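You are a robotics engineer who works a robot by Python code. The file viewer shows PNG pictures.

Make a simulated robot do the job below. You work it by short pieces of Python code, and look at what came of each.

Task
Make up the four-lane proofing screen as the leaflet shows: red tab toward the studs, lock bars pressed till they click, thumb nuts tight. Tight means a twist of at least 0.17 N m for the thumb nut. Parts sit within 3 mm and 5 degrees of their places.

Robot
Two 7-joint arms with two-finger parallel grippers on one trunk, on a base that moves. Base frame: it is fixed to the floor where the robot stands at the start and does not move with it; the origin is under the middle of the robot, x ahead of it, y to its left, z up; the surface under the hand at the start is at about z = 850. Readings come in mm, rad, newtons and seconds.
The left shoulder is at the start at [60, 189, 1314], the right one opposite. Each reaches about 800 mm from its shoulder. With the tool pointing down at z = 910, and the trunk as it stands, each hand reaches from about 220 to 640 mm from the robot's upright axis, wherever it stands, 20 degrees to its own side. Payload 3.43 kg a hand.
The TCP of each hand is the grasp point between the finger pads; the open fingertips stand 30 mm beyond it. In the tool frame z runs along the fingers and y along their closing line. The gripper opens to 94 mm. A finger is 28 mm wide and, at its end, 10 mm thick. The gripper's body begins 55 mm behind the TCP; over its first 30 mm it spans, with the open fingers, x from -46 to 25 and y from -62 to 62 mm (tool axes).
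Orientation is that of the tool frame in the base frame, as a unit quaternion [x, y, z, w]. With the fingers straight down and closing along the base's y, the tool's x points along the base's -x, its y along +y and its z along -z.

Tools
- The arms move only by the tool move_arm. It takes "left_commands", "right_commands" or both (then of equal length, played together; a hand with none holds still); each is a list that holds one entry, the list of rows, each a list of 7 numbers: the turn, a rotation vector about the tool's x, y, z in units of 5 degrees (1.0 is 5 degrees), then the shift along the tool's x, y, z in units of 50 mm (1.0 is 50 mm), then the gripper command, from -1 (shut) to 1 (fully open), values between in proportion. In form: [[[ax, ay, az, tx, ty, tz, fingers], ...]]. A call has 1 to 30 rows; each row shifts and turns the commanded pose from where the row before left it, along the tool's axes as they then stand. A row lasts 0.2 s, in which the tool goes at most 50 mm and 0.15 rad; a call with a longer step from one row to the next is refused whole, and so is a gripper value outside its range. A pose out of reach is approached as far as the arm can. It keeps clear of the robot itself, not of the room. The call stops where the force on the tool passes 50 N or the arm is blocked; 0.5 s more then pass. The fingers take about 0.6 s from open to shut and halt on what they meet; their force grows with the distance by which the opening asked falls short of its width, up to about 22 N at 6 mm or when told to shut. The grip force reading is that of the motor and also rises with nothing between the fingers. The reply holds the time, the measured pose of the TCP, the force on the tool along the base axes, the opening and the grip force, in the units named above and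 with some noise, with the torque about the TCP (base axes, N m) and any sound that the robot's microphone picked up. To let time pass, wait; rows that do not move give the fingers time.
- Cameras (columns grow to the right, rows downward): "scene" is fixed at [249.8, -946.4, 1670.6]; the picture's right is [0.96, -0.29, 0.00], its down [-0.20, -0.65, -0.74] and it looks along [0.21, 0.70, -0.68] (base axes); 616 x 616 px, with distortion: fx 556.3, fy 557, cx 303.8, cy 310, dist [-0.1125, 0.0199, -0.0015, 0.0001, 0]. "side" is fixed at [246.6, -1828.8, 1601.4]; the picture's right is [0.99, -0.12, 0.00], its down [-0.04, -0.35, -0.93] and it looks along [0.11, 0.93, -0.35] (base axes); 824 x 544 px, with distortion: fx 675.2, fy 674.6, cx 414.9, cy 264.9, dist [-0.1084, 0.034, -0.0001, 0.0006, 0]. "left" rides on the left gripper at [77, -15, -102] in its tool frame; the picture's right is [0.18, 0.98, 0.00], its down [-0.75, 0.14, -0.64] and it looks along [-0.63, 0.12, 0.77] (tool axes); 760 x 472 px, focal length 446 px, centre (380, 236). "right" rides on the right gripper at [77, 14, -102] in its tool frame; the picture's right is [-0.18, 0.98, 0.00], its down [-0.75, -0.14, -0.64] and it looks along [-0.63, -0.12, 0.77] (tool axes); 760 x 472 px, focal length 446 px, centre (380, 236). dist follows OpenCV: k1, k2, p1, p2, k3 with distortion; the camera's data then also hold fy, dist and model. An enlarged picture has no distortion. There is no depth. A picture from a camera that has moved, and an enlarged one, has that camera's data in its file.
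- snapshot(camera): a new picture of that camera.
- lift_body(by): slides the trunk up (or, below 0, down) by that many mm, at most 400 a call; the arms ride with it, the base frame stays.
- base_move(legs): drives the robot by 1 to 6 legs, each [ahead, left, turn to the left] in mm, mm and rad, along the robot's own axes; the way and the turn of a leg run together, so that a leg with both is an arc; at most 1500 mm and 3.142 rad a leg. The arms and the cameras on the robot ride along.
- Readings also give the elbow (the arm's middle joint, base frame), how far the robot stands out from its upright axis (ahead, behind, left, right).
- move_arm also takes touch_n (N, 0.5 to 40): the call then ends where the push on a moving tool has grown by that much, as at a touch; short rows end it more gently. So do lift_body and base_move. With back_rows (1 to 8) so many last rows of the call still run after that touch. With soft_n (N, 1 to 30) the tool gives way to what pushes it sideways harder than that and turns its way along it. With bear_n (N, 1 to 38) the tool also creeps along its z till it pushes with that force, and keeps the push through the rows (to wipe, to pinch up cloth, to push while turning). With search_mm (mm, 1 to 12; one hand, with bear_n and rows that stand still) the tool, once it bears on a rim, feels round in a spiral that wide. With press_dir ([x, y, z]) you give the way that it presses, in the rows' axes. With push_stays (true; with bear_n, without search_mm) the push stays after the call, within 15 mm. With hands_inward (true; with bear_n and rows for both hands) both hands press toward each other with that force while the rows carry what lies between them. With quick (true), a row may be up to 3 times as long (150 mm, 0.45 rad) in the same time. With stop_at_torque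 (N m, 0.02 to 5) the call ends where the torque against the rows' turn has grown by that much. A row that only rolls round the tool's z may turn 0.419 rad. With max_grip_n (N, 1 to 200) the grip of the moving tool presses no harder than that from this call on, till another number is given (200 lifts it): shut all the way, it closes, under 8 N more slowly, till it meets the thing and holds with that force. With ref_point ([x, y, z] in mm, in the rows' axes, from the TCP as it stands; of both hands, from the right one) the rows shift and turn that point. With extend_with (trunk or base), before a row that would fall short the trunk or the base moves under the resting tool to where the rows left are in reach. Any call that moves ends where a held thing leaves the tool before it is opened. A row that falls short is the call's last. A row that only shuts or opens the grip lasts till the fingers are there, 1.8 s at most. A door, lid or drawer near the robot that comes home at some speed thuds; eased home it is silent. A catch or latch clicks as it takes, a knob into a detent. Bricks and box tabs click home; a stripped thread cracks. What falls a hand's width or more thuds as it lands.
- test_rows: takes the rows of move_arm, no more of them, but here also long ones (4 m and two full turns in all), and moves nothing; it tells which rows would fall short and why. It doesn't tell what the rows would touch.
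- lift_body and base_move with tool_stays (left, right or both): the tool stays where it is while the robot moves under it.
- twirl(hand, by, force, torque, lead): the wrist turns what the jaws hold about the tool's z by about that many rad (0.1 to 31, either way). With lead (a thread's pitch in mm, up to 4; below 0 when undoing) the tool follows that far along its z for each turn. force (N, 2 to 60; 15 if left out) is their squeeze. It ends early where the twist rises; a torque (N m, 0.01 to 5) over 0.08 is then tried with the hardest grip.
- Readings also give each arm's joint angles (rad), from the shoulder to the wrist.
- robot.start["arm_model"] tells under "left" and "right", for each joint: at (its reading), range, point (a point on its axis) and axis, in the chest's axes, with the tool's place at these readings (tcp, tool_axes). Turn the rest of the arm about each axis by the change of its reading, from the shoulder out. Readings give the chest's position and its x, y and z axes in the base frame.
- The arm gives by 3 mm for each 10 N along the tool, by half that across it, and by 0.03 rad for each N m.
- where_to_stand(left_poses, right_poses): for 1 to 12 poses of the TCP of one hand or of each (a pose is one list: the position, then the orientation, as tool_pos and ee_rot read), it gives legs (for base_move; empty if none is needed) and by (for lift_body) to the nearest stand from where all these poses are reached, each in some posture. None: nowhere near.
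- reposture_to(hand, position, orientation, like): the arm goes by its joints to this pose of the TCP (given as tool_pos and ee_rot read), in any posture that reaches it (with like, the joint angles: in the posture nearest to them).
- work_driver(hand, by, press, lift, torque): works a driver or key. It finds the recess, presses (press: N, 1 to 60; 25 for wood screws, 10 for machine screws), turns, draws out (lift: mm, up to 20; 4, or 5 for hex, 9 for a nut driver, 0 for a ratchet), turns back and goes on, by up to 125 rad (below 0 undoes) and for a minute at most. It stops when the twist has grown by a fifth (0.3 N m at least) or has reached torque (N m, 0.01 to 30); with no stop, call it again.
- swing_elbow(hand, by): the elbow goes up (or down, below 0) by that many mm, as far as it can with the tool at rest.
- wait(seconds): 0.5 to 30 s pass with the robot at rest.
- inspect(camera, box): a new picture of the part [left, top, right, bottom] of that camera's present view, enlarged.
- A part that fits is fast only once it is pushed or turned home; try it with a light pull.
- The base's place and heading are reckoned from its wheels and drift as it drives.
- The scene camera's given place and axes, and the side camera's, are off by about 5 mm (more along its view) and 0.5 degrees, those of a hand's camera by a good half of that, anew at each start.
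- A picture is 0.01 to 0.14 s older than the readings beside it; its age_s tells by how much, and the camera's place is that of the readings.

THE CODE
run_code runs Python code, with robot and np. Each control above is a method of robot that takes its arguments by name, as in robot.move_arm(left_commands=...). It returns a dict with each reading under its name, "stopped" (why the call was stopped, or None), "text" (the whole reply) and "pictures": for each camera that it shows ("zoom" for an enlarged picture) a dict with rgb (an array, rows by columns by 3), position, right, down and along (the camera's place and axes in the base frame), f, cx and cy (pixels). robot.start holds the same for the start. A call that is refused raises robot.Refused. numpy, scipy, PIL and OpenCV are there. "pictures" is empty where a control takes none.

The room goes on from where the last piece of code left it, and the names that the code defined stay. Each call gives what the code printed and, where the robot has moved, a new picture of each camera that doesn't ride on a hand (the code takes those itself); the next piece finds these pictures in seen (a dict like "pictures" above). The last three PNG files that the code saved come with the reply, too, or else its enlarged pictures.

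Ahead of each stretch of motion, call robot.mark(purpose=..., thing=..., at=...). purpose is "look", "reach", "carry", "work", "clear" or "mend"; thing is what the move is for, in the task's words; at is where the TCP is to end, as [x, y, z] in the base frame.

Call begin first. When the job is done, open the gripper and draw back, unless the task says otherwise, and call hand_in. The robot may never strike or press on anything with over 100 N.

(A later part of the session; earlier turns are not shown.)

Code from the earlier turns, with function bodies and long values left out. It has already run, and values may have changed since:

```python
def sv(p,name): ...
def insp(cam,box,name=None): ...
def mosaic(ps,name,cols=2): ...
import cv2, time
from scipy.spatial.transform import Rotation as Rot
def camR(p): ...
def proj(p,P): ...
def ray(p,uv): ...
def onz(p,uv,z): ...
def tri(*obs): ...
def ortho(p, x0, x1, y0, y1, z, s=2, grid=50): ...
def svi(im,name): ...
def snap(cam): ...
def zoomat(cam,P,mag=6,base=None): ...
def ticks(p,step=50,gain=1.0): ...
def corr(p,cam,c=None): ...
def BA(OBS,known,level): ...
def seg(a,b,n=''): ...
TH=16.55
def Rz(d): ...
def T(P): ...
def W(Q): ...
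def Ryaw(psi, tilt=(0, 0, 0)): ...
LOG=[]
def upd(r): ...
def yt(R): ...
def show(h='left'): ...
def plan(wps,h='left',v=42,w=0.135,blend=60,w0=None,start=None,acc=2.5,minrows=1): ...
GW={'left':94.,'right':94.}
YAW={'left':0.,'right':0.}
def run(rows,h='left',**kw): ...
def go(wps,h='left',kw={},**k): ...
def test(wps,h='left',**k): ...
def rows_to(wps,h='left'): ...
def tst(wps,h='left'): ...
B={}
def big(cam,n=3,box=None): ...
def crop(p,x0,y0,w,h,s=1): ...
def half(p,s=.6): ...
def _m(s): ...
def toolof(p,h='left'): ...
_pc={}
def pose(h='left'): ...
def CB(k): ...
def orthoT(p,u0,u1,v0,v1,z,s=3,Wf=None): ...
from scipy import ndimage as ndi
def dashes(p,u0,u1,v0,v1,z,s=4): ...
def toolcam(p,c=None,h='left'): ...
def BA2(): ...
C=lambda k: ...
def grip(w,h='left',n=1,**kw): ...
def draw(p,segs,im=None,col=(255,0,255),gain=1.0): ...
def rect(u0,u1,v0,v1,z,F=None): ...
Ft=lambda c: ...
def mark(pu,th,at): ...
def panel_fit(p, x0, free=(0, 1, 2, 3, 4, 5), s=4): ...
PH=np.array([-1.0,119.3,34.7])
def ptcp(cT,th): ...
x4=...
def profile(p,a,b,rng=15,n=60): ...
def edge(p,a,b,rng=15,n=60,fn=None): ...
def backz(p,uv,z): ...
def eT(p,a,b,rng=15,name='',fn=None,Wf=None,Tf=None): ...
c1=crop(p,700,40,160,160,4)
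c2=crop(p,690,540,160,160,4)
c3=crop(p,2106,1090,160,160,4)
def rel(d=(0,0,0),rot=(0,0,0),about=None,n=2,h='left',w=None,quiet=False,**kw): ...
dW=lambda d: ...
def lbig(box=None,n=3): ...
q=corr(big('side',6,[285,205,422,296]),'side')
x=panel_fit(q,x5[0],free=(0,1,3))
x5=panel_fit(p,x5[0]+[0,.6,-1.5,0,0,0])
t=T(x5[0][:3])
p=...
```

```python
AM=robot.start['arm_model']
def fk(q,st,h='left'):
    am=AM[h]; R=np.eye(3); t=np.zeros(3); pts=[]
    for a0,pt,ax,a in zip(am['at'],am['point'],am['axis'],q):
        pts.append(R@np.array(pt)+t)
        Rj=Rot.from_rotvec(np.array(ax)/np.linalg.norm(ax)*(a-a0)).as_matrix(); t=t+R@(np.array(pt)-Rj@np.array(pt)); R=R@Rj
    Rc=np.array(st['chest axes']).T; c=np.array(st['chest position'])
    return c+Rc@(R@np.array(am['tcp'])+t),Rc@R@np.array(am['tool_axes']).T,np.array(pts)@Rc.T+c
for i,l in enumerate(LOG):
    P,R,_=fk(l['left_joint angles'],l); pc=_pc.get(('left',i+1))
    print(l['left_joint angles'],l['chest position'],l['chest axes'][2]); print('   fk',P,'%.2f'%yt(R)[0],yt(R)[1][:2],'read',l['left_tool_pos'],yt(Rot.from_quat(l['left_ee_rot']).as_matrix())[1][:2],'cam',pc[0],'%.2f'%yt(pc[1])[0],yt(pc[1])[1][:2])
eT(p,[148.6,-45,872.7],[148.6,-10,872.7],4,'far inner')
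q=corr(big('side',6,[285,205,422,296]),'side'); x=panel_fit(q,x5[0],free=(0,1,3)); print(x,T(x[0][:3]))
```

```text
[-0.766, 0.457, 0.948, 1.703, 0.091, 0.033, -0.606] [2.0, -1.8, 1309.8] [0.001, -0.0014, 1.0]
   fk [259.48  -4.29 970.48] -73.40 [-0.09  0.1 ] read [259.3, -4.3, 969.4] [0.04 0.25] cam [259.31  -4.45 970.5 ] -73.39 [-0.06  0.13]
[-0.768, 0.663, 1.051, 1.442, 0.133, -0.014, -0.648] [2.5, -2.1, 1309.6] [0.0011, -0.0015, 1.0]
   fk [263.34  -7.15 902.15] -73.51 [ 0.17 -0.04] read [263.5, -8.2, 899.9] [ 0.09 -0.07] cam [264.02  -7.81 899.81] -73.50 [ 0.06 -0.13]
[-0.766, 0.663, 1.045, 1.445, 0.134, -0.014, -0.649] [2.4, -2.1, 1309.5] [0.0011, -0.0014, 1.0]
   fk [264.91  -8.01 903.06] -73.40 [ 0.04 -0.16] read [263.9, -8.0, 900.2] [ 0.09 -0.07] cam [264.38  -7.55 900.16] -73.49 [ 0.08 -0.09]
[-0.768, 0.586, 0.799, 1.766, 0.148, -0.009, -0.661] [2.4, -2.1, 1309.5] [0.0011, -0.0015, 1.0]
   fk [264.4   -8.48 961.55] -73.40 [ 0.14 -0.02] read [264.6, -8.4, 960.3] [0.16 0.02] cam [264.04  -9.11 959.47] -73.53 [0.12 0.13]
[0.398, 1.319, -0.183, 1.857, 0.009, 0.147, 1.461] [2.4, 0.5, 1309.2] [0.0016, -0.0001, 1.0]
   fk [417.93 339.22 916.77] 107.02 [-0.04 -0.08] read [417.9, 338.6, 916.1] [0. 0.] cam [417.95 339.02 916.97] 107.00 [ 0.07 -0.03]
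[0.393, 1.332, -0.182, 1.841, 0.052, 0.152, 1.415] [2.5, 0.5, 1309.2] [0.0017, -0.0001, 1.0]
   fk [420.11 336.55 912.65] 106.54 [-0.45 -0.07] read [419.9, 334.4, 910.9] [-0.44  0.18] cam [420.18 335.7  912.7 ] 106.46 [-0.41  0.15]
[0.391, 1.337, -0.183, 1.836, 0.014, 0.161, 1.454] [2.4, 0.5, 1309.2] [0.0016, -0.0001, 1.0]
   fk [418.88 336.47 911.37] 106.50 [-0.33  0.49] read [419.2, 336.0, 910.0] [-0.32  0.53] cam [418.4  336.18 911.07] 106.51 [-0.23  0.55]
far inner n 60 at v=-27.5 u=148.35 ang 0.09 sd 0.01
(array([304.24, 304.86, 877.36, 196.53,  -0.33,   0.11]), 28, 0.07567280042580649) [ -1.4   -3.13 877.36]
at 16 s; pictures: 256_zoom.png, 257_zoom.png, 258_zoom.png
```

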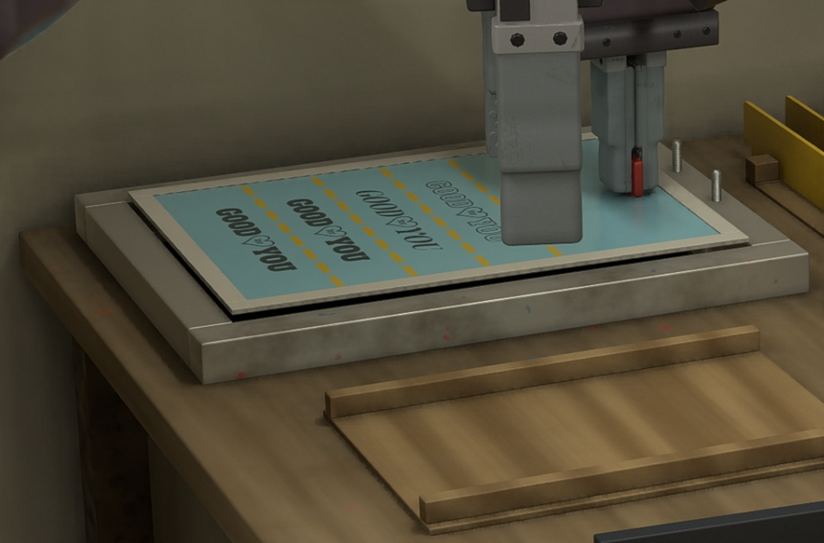

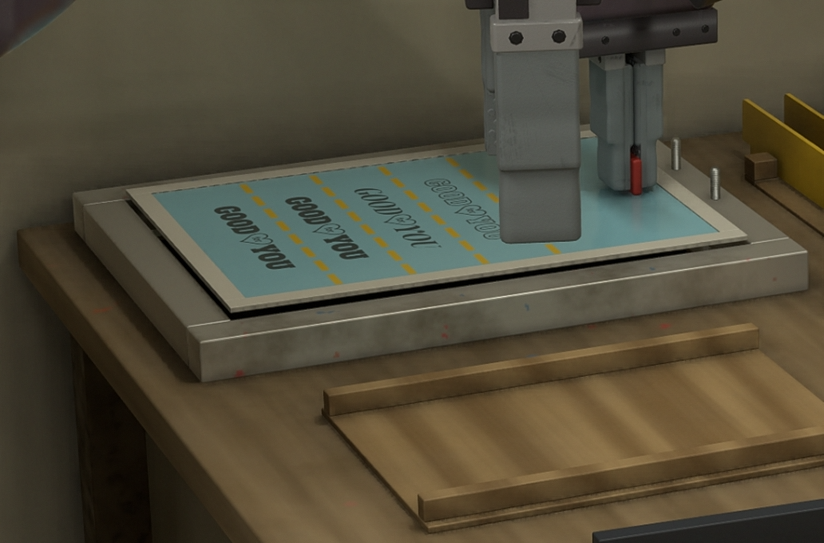

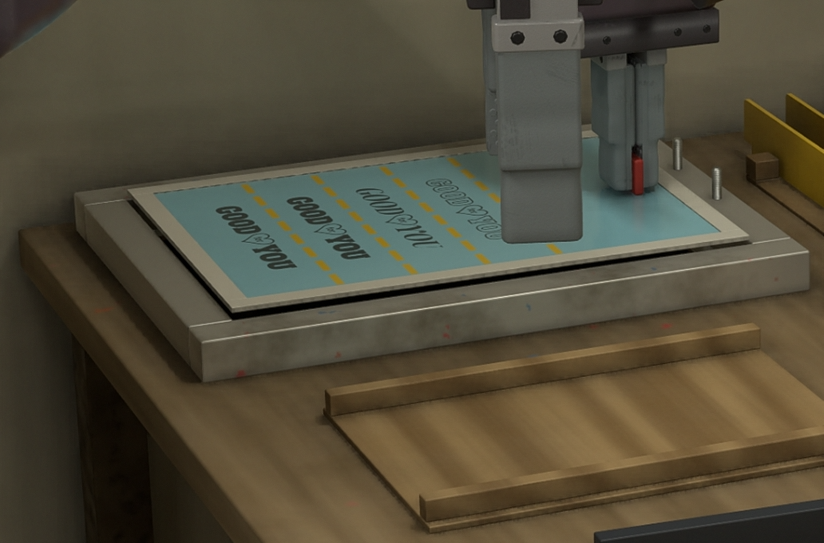

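```python
def steps(ds,h='left',w=None,**kw):
    p,R=pose(h); w=GW[h] if w is None else w
    rows=[[0.,0.,0.]+[float(x) for x in R.T@np.array(d,float)/50]+[float(np.clip(w/47-1,-1,1))] for d in ds]
    r=run(rows,h,**kw); show(h); print('  moved',pose(h)[0]-p); extra(r); return r
KN=set(LOG[0])
def extra(r):
    for ln in r['text'].split('\n'):
        if ln.split(':')[0] not in KN: print('  >>',ln)
r=steps([dW([0.8,0,-.7]),[0,0,-1.3],[0,0,-2]]+[[0,0,-3]]*7,touch_n=3)
p=lbig([0,0,760,400]); x6=panel_fit(p,[*(pose()[0]+pose()[1]@PH),196.6,0,0]); print(x6,T(x6[0][:3]))
sv(insp('side',[285,205,422,296]),'a.png'); sv(half(p),'b.png')
```

```text
pos [421.73 336.43 909.72] T [120.21  -6.33 909.72] yaw 106.47 tilt [-0.22  0.45] w 5.1 gf 22.0 F [0.7, 0.4, 0.2] M [0.03, -0.04, -0.01] stop stopped in row 4 (left hand): the force on the tool changed by as much as was asked; the commanded pose now lies on the row's line, as far along as the tool got t 17.1
  moved [ 3.33  0.25 -1.35]
  >> stopped in row 4 (left hand): the force on the tool changed by as much as was asked; the commanded pose now lies on the row's line, as far along as the tool got
(array([306.7 , 303.38, 875.37, 196.48,  -0.01,   0.07]), 12, 0.05549618160898717) [  0.53  -5.24 875.37]
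at 17 s; pictures: scene, side, a.png, b.png
```

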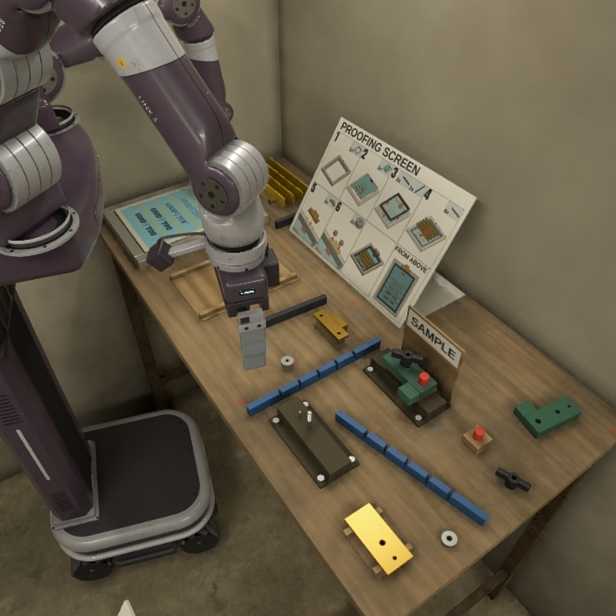

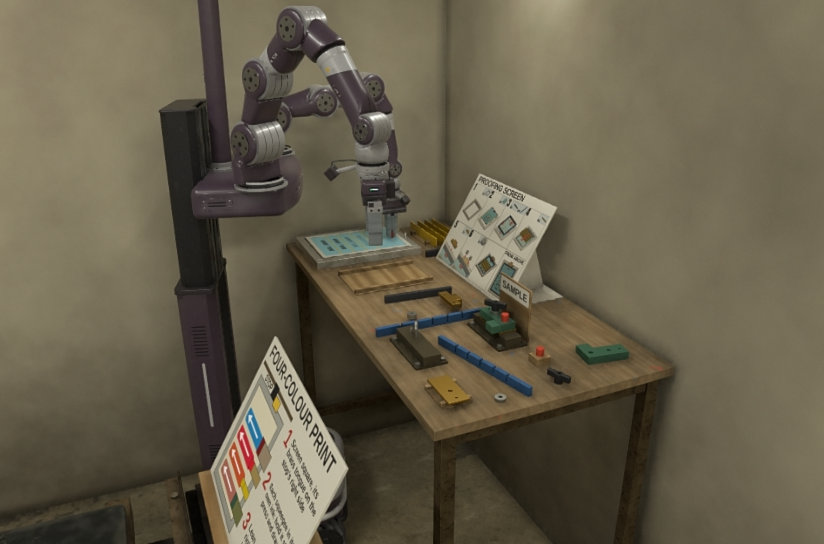

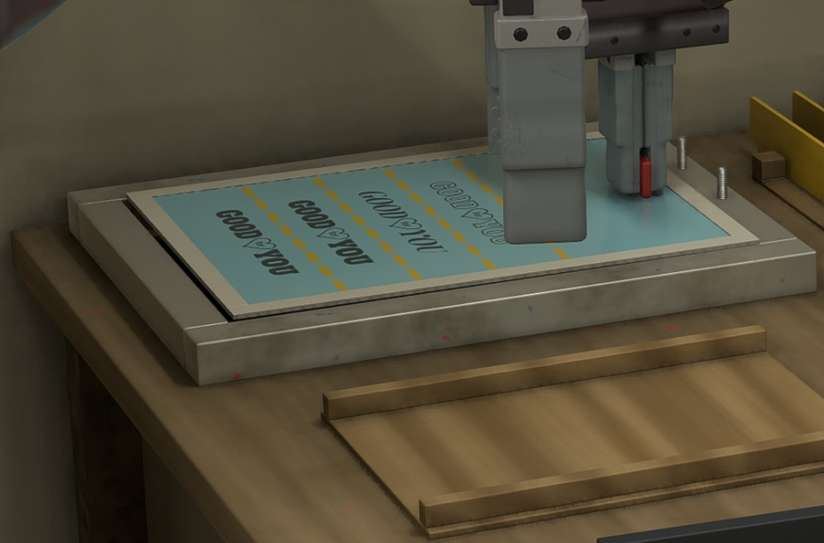

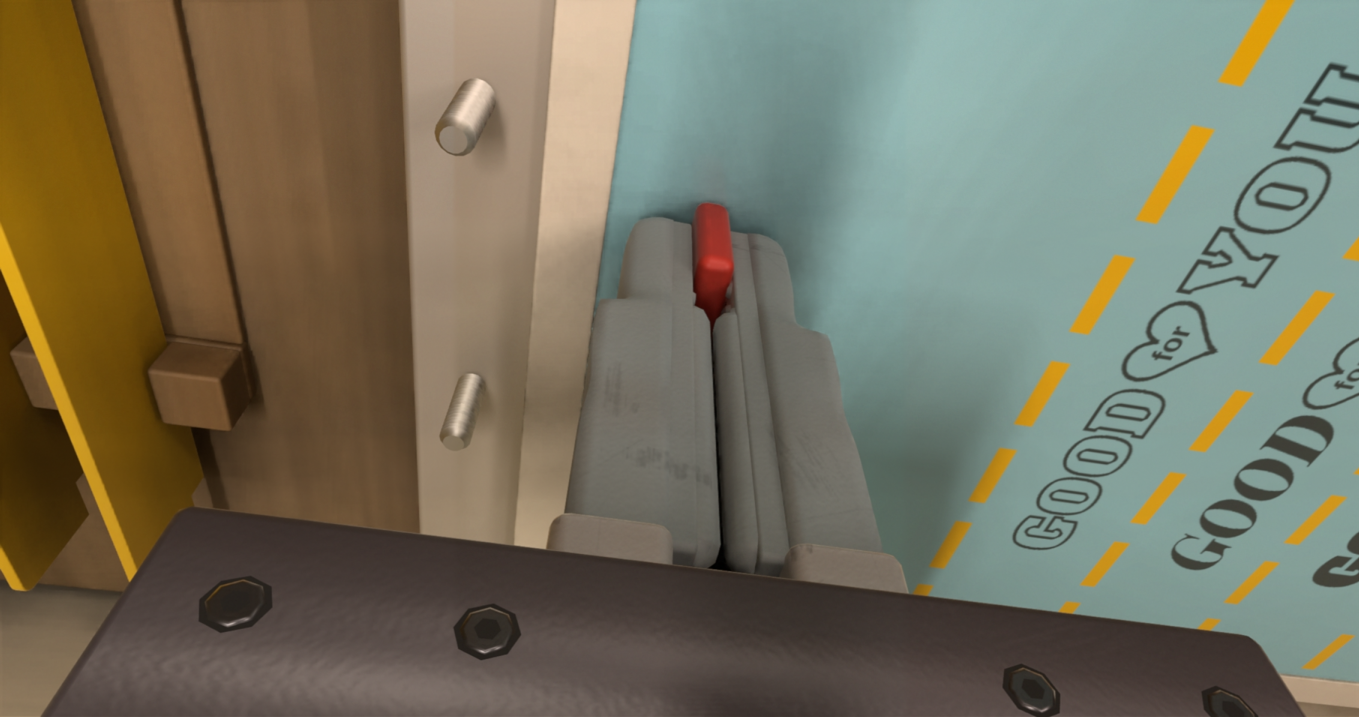

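```python
eT(p,[172.7,-50,873.3],[172.7,80,873.3],20,'far outer')
eT(p,[149.6,-45,875.4],[149.6,80,875.4],12,'panel far')
def oview(p,c,r=8,s=20,gain=1.0,step=1,Wf=None,circ=()):
    im=np.clip(orthoT(p,c[0]-r,c[0]+r,c[1]-r,c[1]+r,c[2],s,Wf)*float(gain),0,255).astype('uint8').copy(); m=int(r*s)
    for k in range(-int(r/step),int(r/step)+1):
        L=6 if k%5==0 else 3; x=int(round(m+k*step*s))
        cv2.line(im,(x,m-L),(x,m+L),(0,255,0),1); cv2.line(im,(m-L,x),(m+L,x),(0,255,0),1)
    for rr in circ: cv2.circle(im,(m,m),int(rr*s),(255,0,255),1,cv2.LINE_AA)
    return im
mosaic([oview(p,[161.3,-34.5,892.8],circ=[2.1]),oview(p,[161.2,25.5,892.8],circ=[2.1])],'a.png')
q=corr(big('side',6,[285,205,422,296]),'side'); x=panel_fit(q,x6[0],free=(0,1,3)); print(x,T(x[0][:3]))
q=corr(big('scene',5,[95,165,220,290]),'scene'); x=panel_fit(q,x6[0],free=(0,1,3)); print(x,T(x[0][:3]))
mosaic([ticks(zoomat('scene',W([-150,106,873]),20),gain=1.5),ticks(zoomat('scene',W([-150,-116,873]),20),gain=1.5)],'b.png')
```

```text
far outer n 55 at v=16.3 u=173.55 ang 0.03 sd 0.01
panel far n 58 at v=15.4 u=149.90 ang -0.12 sd 0.05
(array([306.6 , 304.07, 875.37, 196.56,  -0.01,   0.07]), 28, 0.08873995957110026) [  0.64  -4.56 875.37]
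(array([306.38, 303.19, 875.37, 196.5 ,  -0.01,   0.07]), 26, 0.13905812606799373) [  0.18  -5.34 875.37]
at 17 s; pictures: a.png, b.png
```

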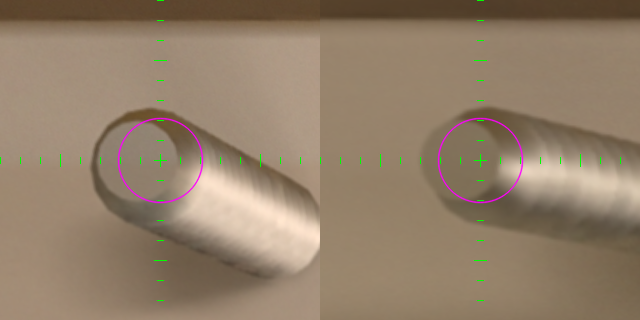

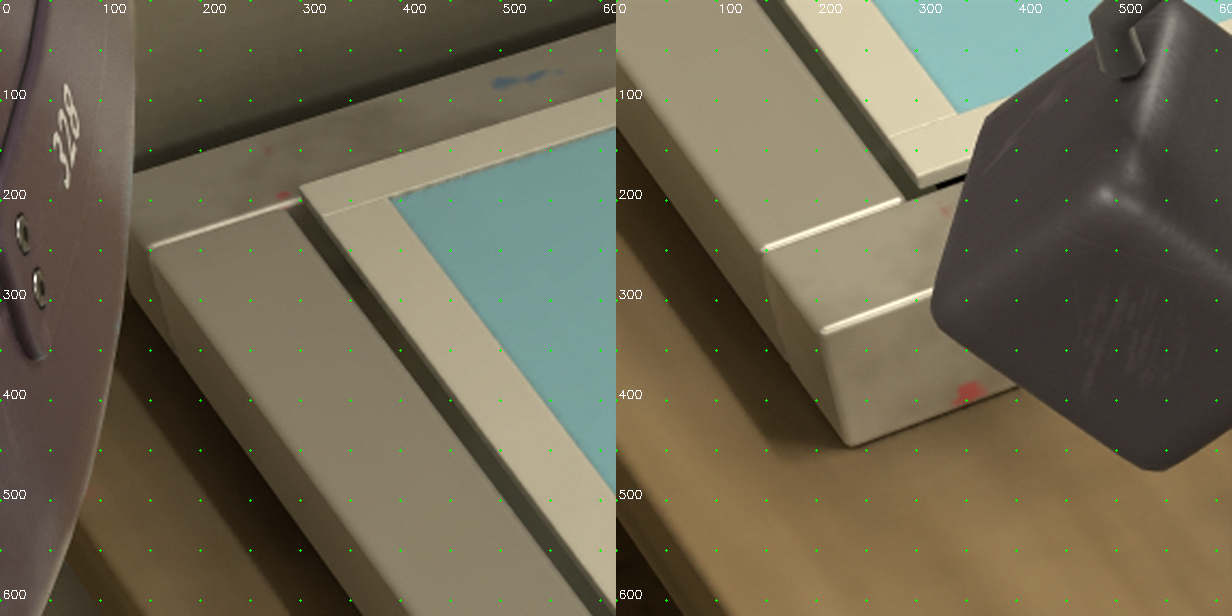

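```python
B['l6']=big('left'); p=CB('l6')
eT(p,[-140,130,873.3],[-122,130,873.3],8,'left outer')
eT(p,[-112,105,875.4],[-95,105,875.4],8,'panel left')
eT(p,[-98,93,875.4],[-80,93,875.4],8,'panel left inner')
print('panel on stand')
for k in ('l0','l1','d0','s0'):
    p=CB(k); print(k)
    if k in('l0',): 
        eT(p,[-50,-181.8,867.65],[90,-181.5,867.65],8,'left'); eT(p,[-50,-193.8,867.65],[90,-193.5,867.65],8,'left in'); eT(p,[138.2,-320,867.65],[138.2,-230,867.65],8,'far');eT(p,[126.2,-320,867.65],[126.2,-230,867.65],8,'far in')
    if k in('l1',): 
        eT(p,[-50,-400.5,867.65],[125,-400.2,867.65],8,'right'); eT(p,[-50,-388.5,867.65],[120,-388.2,867.65],8,'right in'); eT(p,[-159.5,-310,867.65],[-159.5,-262,867.65],12,'near');eT(p,[-147.5,-310,867.65],[-147.5,-262,867.65],12,'near in')
    if k in('d0',):
        eT(p,[-150,-181.8,867.65],[120,-181.5,867.65],3,'left'); eT(p,[-140,-193.8,867.65],[110,-193.5,867.65],3,'left in');eT(p,[-140,-388.5,867.65],[120,-388.2,867.65],3,'right in')
        eT(p,[138.2,-390,867.65],[138.2,-190,867.65],5,'far');eT(p,[-159.5,-390,867.65],[-159.5,-190,867.65],5,'near')
        eT(p,[-175.4,-130,872.7],[-175.4,120,872.7],4,'f near out');eT(p,[-151.4,-105,872.7],[-151.4,100,872.7],4,'f near in');eT(p,[172.8,-130,872.7],[172.8,120,872.7],4,'f far out');eT(p,[148.8,-105,872.7],[148.8,100,872.7],4,'f far in')
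sv(crop(B['l6'],1966,1050,300,250,3),'a.png')
sv(crop(B['l0'],1150,400,300,280,3),'b.png')
```

```text
left outer n 45 at u=-128.4 v=129.52 ang 0.12 sd 0.09
panel left n 60 at u=-103.8 v=105.39 ang -0.23 sd 0.01
panel left inner n 60 at u=-89.1 v=93.15 ang 0.02 sd 0.03
panel on stand
l0
left n 58 at u=17.2 v=-180.37 ang 0.15 sd 0.08
left in n 60 at u=20.3 v=-194.64 ang 0.01 sd 0.03
far n 46 at v=-286.0 u=138.86 ang 0.23 sd 0.02
far in n 56 at v=-278.3 u=126.81 ang 0.25 sd 0.10
l1
right n 45 at u=60.3 v=-401.55 ang 0.24 sd 0.02
right in n 50 at u=49.1 v=-389.60 ang 0.23 sd 0.06
near n 58 at v=-285.3 u=-160.56 ang 0.14 sd 0.01
near in n 59 at v=-285.6 u=-148.59 ang 0.07 sd 0.05
d0
left n 60 at u=-14.4 v=-179.69 ang 0.20 sd 0.06
left in n 60 at u=-14.5 v=-191.94 ang 0.21 sd 0.14
right in n 60 at u=-9.5 v=-386.82 ang 0.19 sd 0.14
far n 60 at v=-288.8 u=139.24 ang 0.23 sd 0.03
near n 49 at v=-311.0 u=-161.60 ang 0.20 sd 0.04
f near out n 60 at v=-6.1 u=-176.26 ang 0.18 sd 0.19
f near in n 60 at v=-2.6 u=-151.49 ang 0.23 sd 0.20
f far out n 56 at v=-5.4 u=173.31 ang 0.22 sd 0.21
f far in n 60 at v=-3.2 u=148.27 ang 0.22 sd 0.08
s0
at 17 s; pictures: a.png, b.png
```

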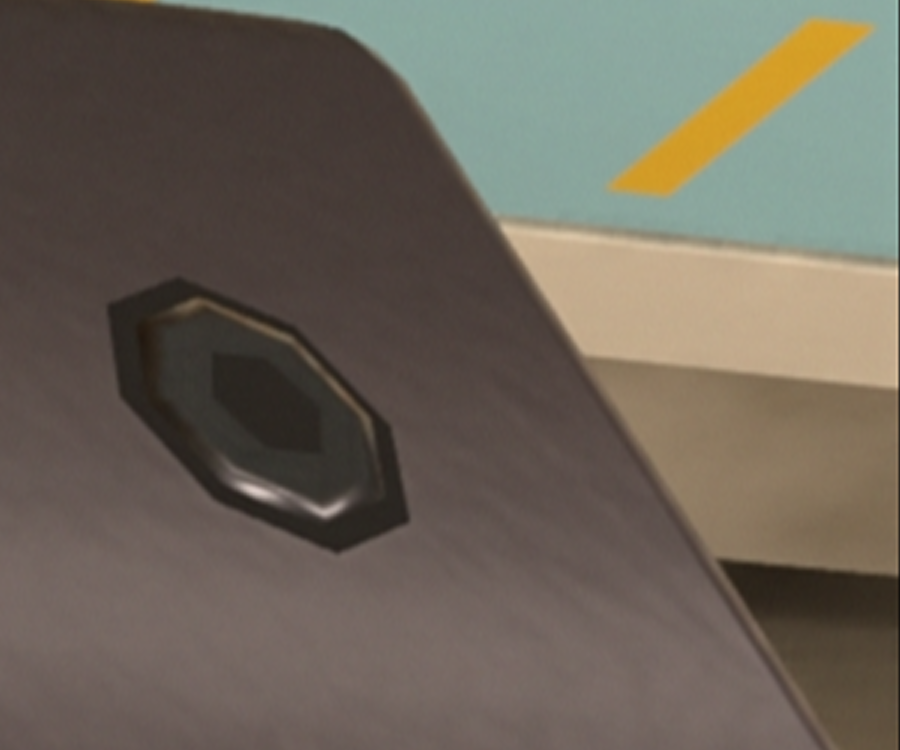

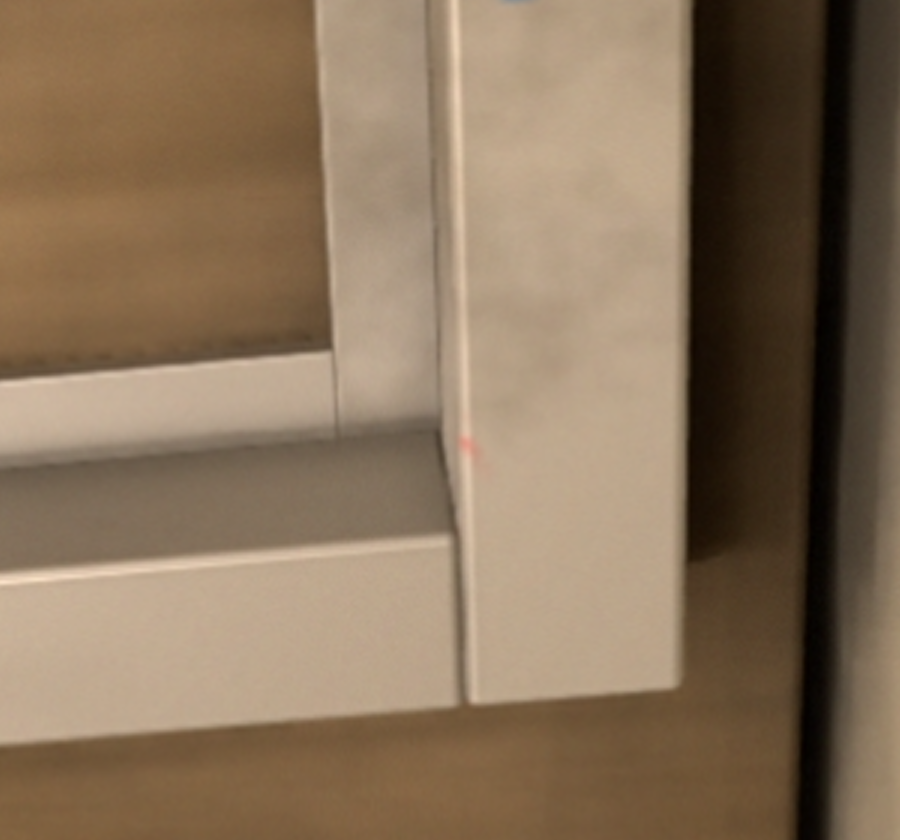

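```python
def relrows(d=(0,0,0),rot=(0,0,0),about=None,n=2,h='left',w=None):
    p,R=pose(h); c=p if about is None else np.array(about,float); rows=[]; p0,R0_=p.copy(),R.copy(); w0=GW[h]; w=w0 if w is None else w
    for s in np.arange(1,n+1)/n:
        dR=Rot.from_rotvec(np.radians(rot)*s).as_matrix(); p2=c+dR@(p0-c)+np.array(d)*s; R2=dR@R0_
        rows.append([float(x) for x in np.r_[np.degrees(Rot.from_matrix(R.T@R2).as_rotvec())/5,R.T@(p2-p)/50,np.clip((w0+(w-w0)*s)/47-1,-1,1)]]); p,R=p2,R2
    return rows
def still(n,h='left',w=None): return [[0,0,0,0,0,0,float(np.clip((GW[h] if w is None else w)/47-1,-1,1))]]*n
r=run(relrows(dW([-1.6,1.3,0]),[0,0,.18],x6[0][:3],4)+still(8),bear_n=3); show(); extra(r)
p=lbig([0,0,760,400]); x7=panel_fit(p,[*(pose()[0]+pose()[1]@PH),196.6,0,0]); print(x7,T(x7[0][:3]))
eT(p,[172.7,-30,873.3],[172.7,50,873.3],20,'far outer')
sv(insp('side',[285,205,422,296]),'a.png'); sv(half(p),'b.png')
```

```text
pos [418.33 336.49 907.41] T [116.97  -5.31 907.41] yaw 106.59 tilt [-0.54  0.26] w 5.1 gf 22.1 F [1.3, -0.4, 2.3] M [-0.24, -0.23, 0.04] stop None t 19.8
  >> left_mean force: [0.7, -0.09, 1.8]
  >> right_mean force: [-0.03, 0.07, 0.21]
(array([303.53, 302.82, 872.86, 196.7 ,   0.06,   0.47]), 12, 0.06765622997528453) [ -2.67  -4.88 872.86]
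far outer n 60 at v=9.9 u=172.28 ang 0.03 sd 0.01
at 20 s; pictures: scene, side, a.png, b.png
```

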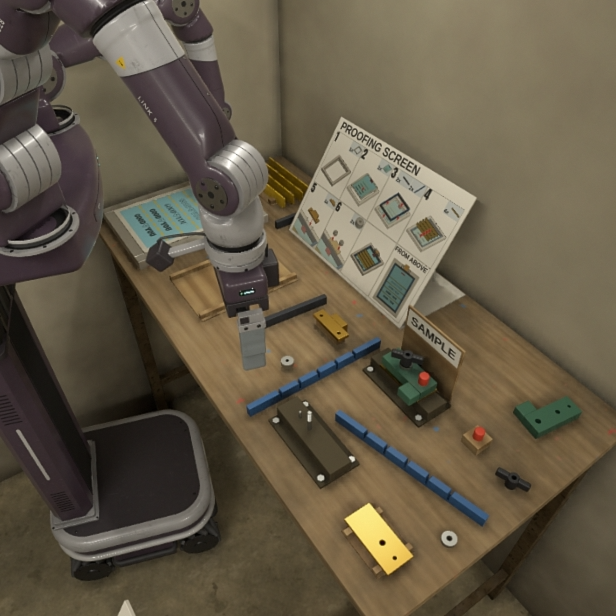

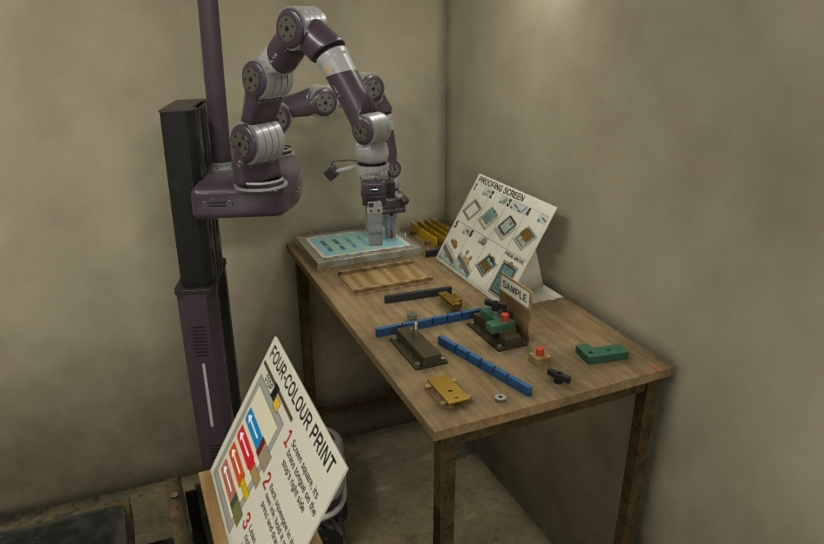

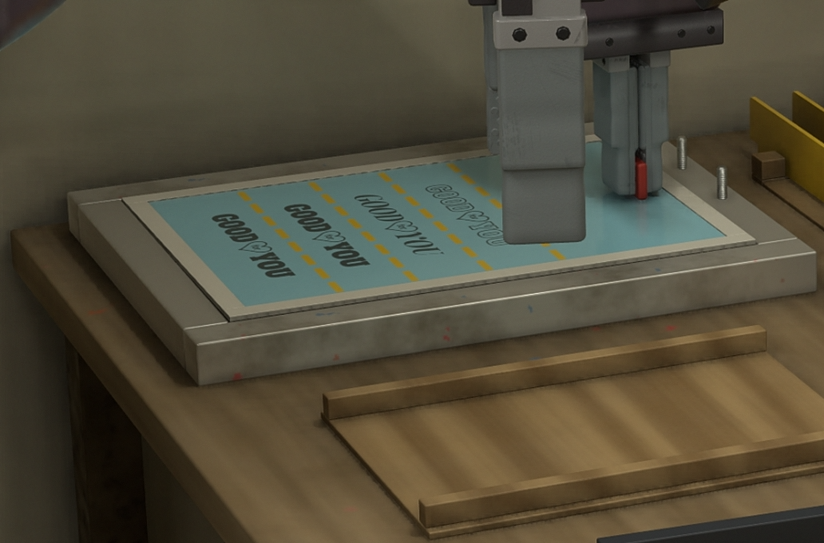

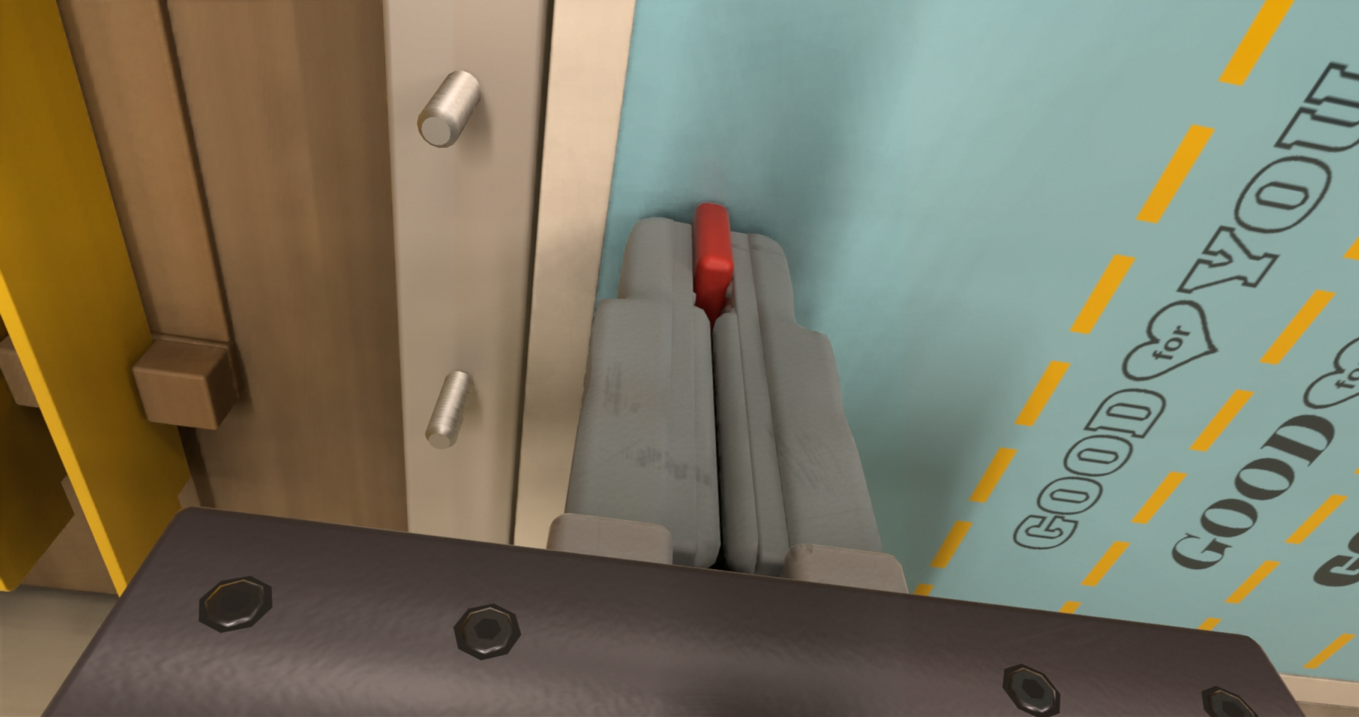

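```python
r=run(relrows(dW([0.2,1.2,0]),[0,0,.08],None,3)+still(8),bear_n=3); show(); extra(r)
p=lbig([0,0,760,400]); x7=panel_fit(p,[*(pose()[0]+pose()[1]@PH),196.6,0,0]); print(x7,T(x7[0][:3]))
eT(p,[172.7,-30,873.3],[172.7,40,873.3],20,'far outer')
sv(insp('side',[285,205,422,296]),'a.png'); sv(half(p,.4),'b.png')
```

```text
pos [418.43 338.81 899.97] T [117.73  -3.12 899.97] yaw 106.61 tilt [-0.24  0.41] w 5.1 gf 21.2 F [-0.1, 0.2, -0.6] M [0.02, -0.04, 0.03] stop None t 22.4
  >> left_mean force: [0.31, -0.12, -0.68]
  >> right_mean force: [-0.29, -0.12, 0.17]
(array([303.59, 305.32, 866.19, 196.67,  -0.24,   0.31]), 12, 0.09939989752274414) [ -1.9   -2.5  866.19]
far outer n 60 at v=5.1 u=173.07 ang 0.00 sd 0.01
at 22 s; pictures: scene, side, a.png, b.png
```

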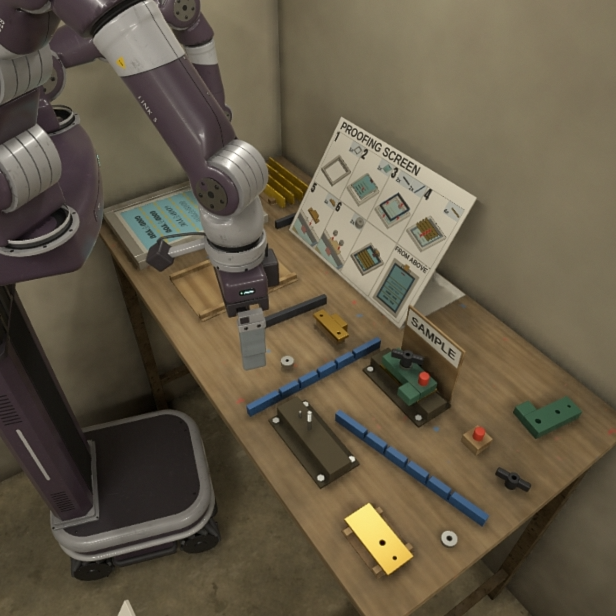

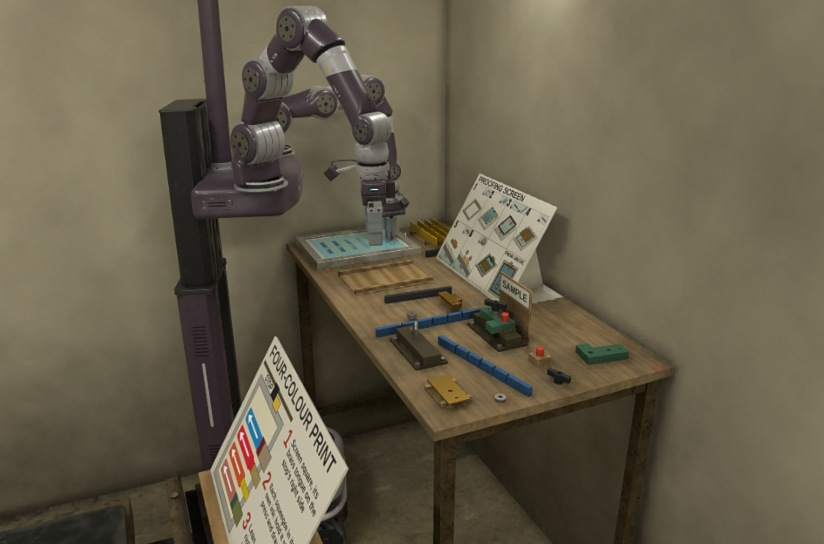

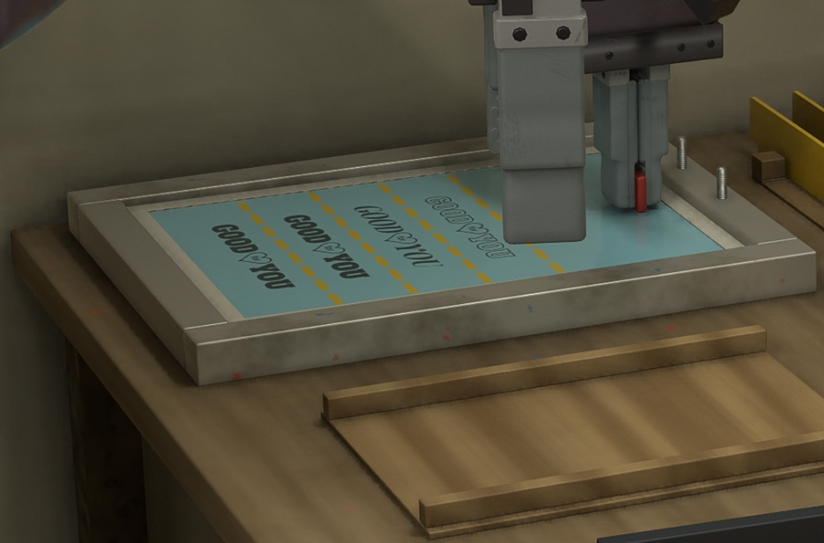

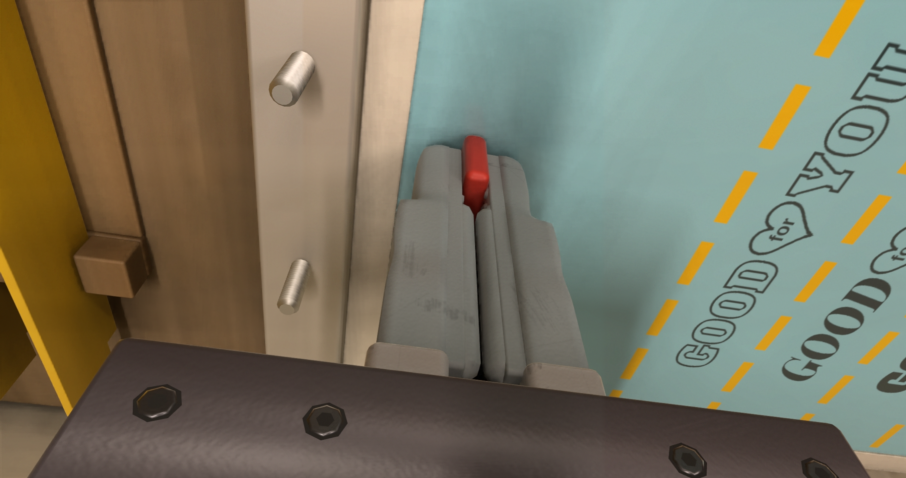

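```python
r=steps([[0,0,-4]]*2+[[0,0,-2]]*5,touch_n=5)
p=lbig([253,0,760,400]); x7=panel_fit(p,[*(pose()[0]+pose()[1]@PH),196.6,0,0]); print(x7,T(x7[0][:3]))
sv(insp('side',[285,205,422,296]),'a.png')
```

```text
pos [418.68 339.04 888.08] T [118.03  -2.96 888.08] yaw 106.62 tilt [0.06 0.32] w 5.1 gf 22.4 F [1.1, -0.1, 0.0] M [0.05, -0.05, -0.04] stop stopped in row 7 (left hand): the force on the tool changed by as much as was asked; the commanded pose now lies on the row's line, as far along as the tool got t 24.3
  moved [  0.24   0.23 -11.89]
  >> stopped in row 7 (left hand): the force on the tool changed by as much as was asked; the commanded pose now lies on the row's line, as far along as the tool got
(array([303.78, 305.87, 853.52, 196.66,   0.07,  -0.02]), 12, 0.038719794629230364) [ -1.55  -2.03 853.52]
at 24 s; pictures: scene, side, a.png
```

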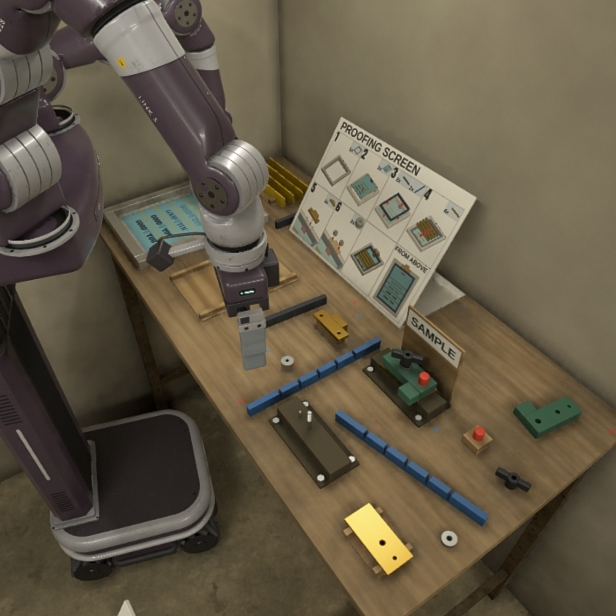

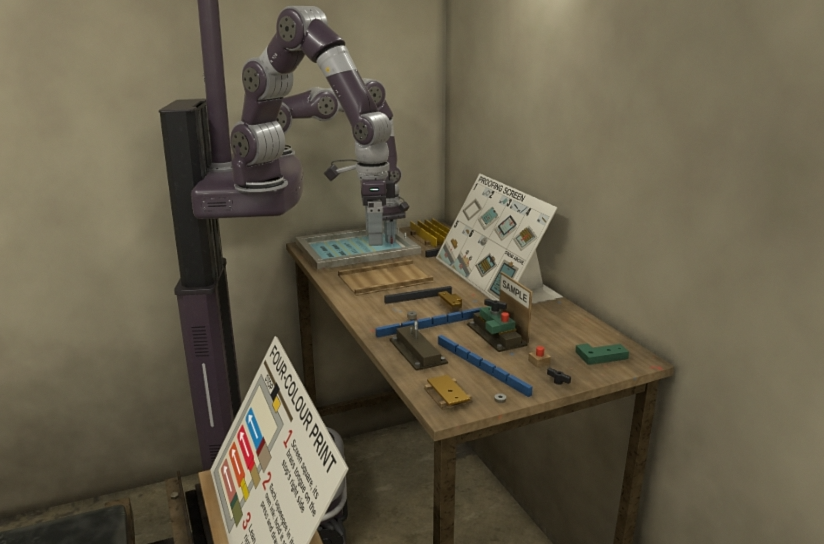

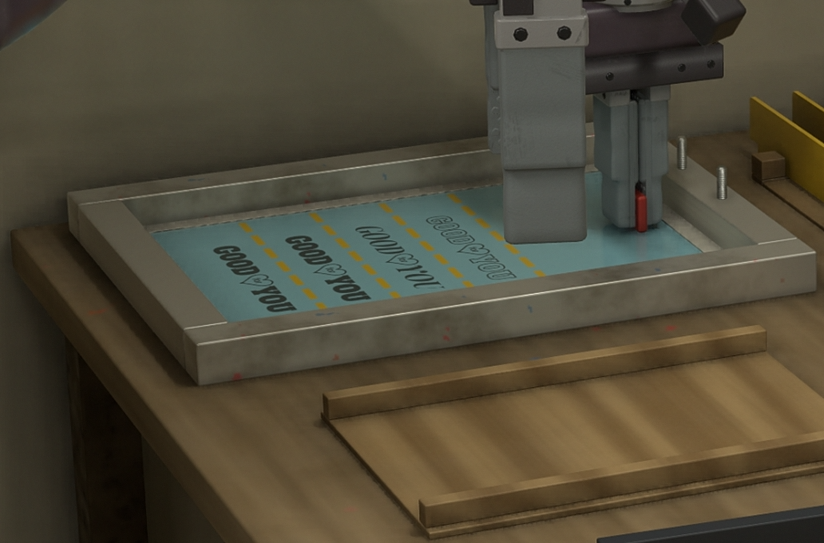

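```python
P,R=pose()
look=W([120,-50,1015])
mark('clear','screen panel',look)
r=grip(16)
wps=[(P+[0,0,50],YAW['left'],16),(P+[0,0,90],75,30),(look,8,40)]
test(wps,blend=25)
r=go(wps,blend=25)
B['l8']=big('left'); svi(ticks(half(B['l8'])),'a.png')
B['d8']=big('side',6,[285,205,445,296]); p=CB('d8')
eT(p,[-175.4,-130,872.7],[-175.4,120,872.7],6,'f near out');eT(p,[172.8,-130,872.7],[172.8,120,872.7],6,'f far out')
for k in('d0','d8'): eT(CB(k),[-160,-139.6,872.7],[160,-139.6,872.7],4,'right out'); eT(CB(k),[-160,130,872.7],[60,130,872.7],4,'left out')
sv(p,'b.png')
```

```text
pos [418.14 337.29 888.36] T [117.01  -4.49 888.36] yaw 106.74 tilt [0.02 0.38] w 16.0 gf 0.0 F [0.1, 0.3, -0.4] M [-0.02, -0.02, -0.01] stop None t 24.8
16 every row is in reach
pos [ 433.51  294.66 1014.87] T [ 119.61  -49.73 1014.87] yaw 7.93 tilt [-0.25 -0.14] w 40.3 gf 0.0 F [-0.4, -0.4, 0.1] M [0.01, -0.06, -0.06] stop None t 28.5
  rows 16 err [-0.45  0.14 -0.13]
f near out n 60 at v=-6.4 u=-176.46 ang 0.19 sd 0.16
f far out n 57 at v=-5.7 u=173.11 ang 0.20 sd 0.24
right out n 60 at u=-0.2 v=-140.36 ang 0.22 sd 0.09
left out n 60 at u=-49.5 v=131.78 ang 0.18 sd 0.10
right out n 60 at u=-0.3 v=-140.52 ang 0.23 sd 0.05
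left out n 60 at u=-49.6 v=131.71 ang 0.20 sd 0.08
at 28 s; pictures: scene, side, a.png, b.png
```

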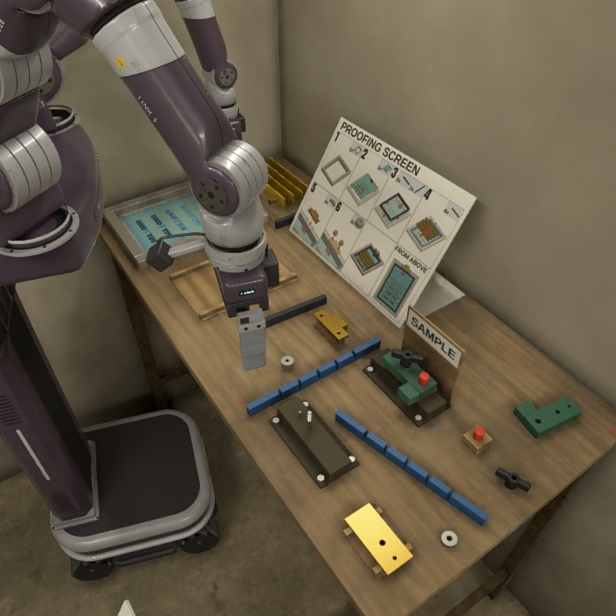

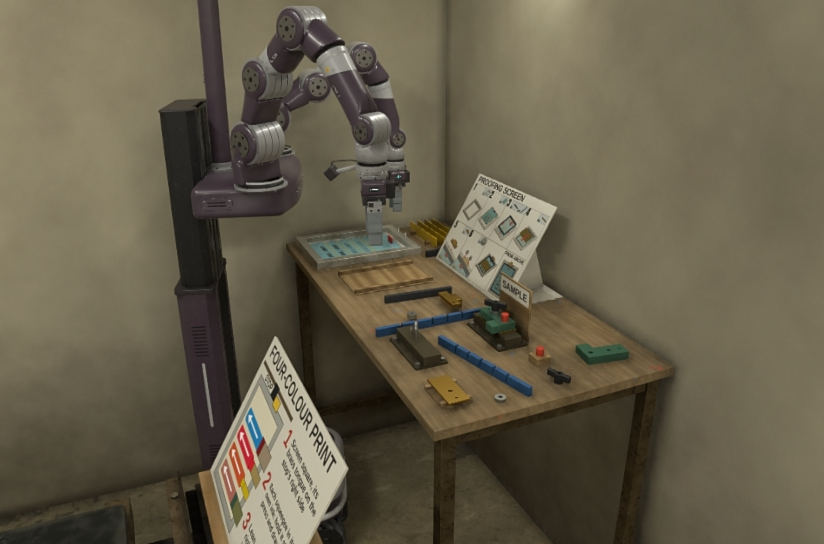

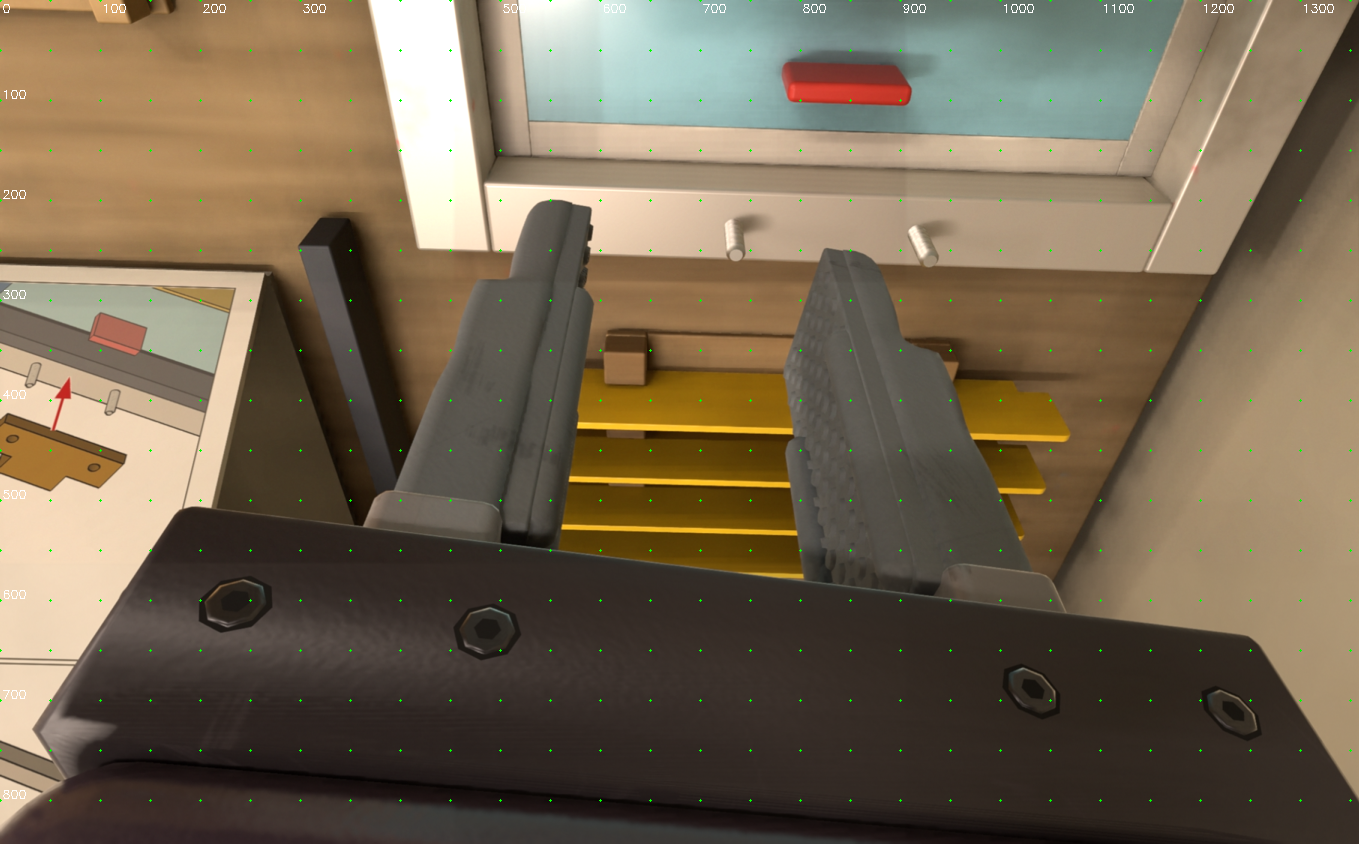

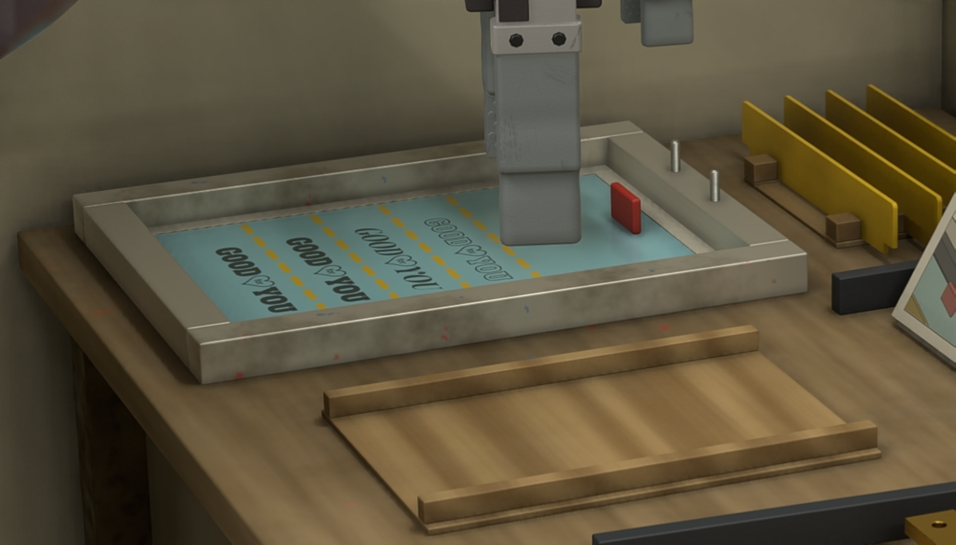

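```python
def ogrid(p,u0,u1,v0,v1,z,s=1,grid=50,gain=1.,Wf=None):
    im=np.clip(orthoT(p,u0,u1,v0,v1,z,s,Wf)*float(gain),0,255).astype('uint8').copy(); ov=im.copy()
    for x in np.arange(np.ceil(u0/grid)*grid,u1,grid): r=int(round((u1-x)*s)); cv2.line(ov,(0,r),(im.shape[1],r),(0,255,0),1)
    for y in np.arange(np.ceil(v0/grid)*grid,v1,grid): c=int(round((v1-y)*s)); cv2.line(ov,(c,0),(c,im.shape[0]),(0,255,0),1)
    im=cv2.addWeighted(im,.75,ov,.25,0)
    for x in np.arange(np.ceil(u0/grid)*grid,u1,grid): cv2.putText(im,str(int(x)),(2,int(round((u1-x)*s))-2),0,.4,(255,255,255),1)
    for y in np.arange(np.ceil(v0/grid)*grid,v1,grid): cv2.putText(im,str(int(y)),(int(round((v1-y)*s))+2,12),0,.4,(255,255,255),1)
    return im
B['s8']=big('scene',3,[95,140,616,616]); B['d8b']=big('side',4,[280,200,690,450])
svi(np.vstack([ogrid(CB(k),-220,410,-1060,170,860,1.1,gain=1.3) for k in('s8','d8b')]),'a.png')
svi(np.vstack([ogrid(CB(k),-220,410,-1060,170,860,1.1) for k in('l8','r0')]),'b.png')
```

```text
at 28 s; pictures: a.png, b.png
```

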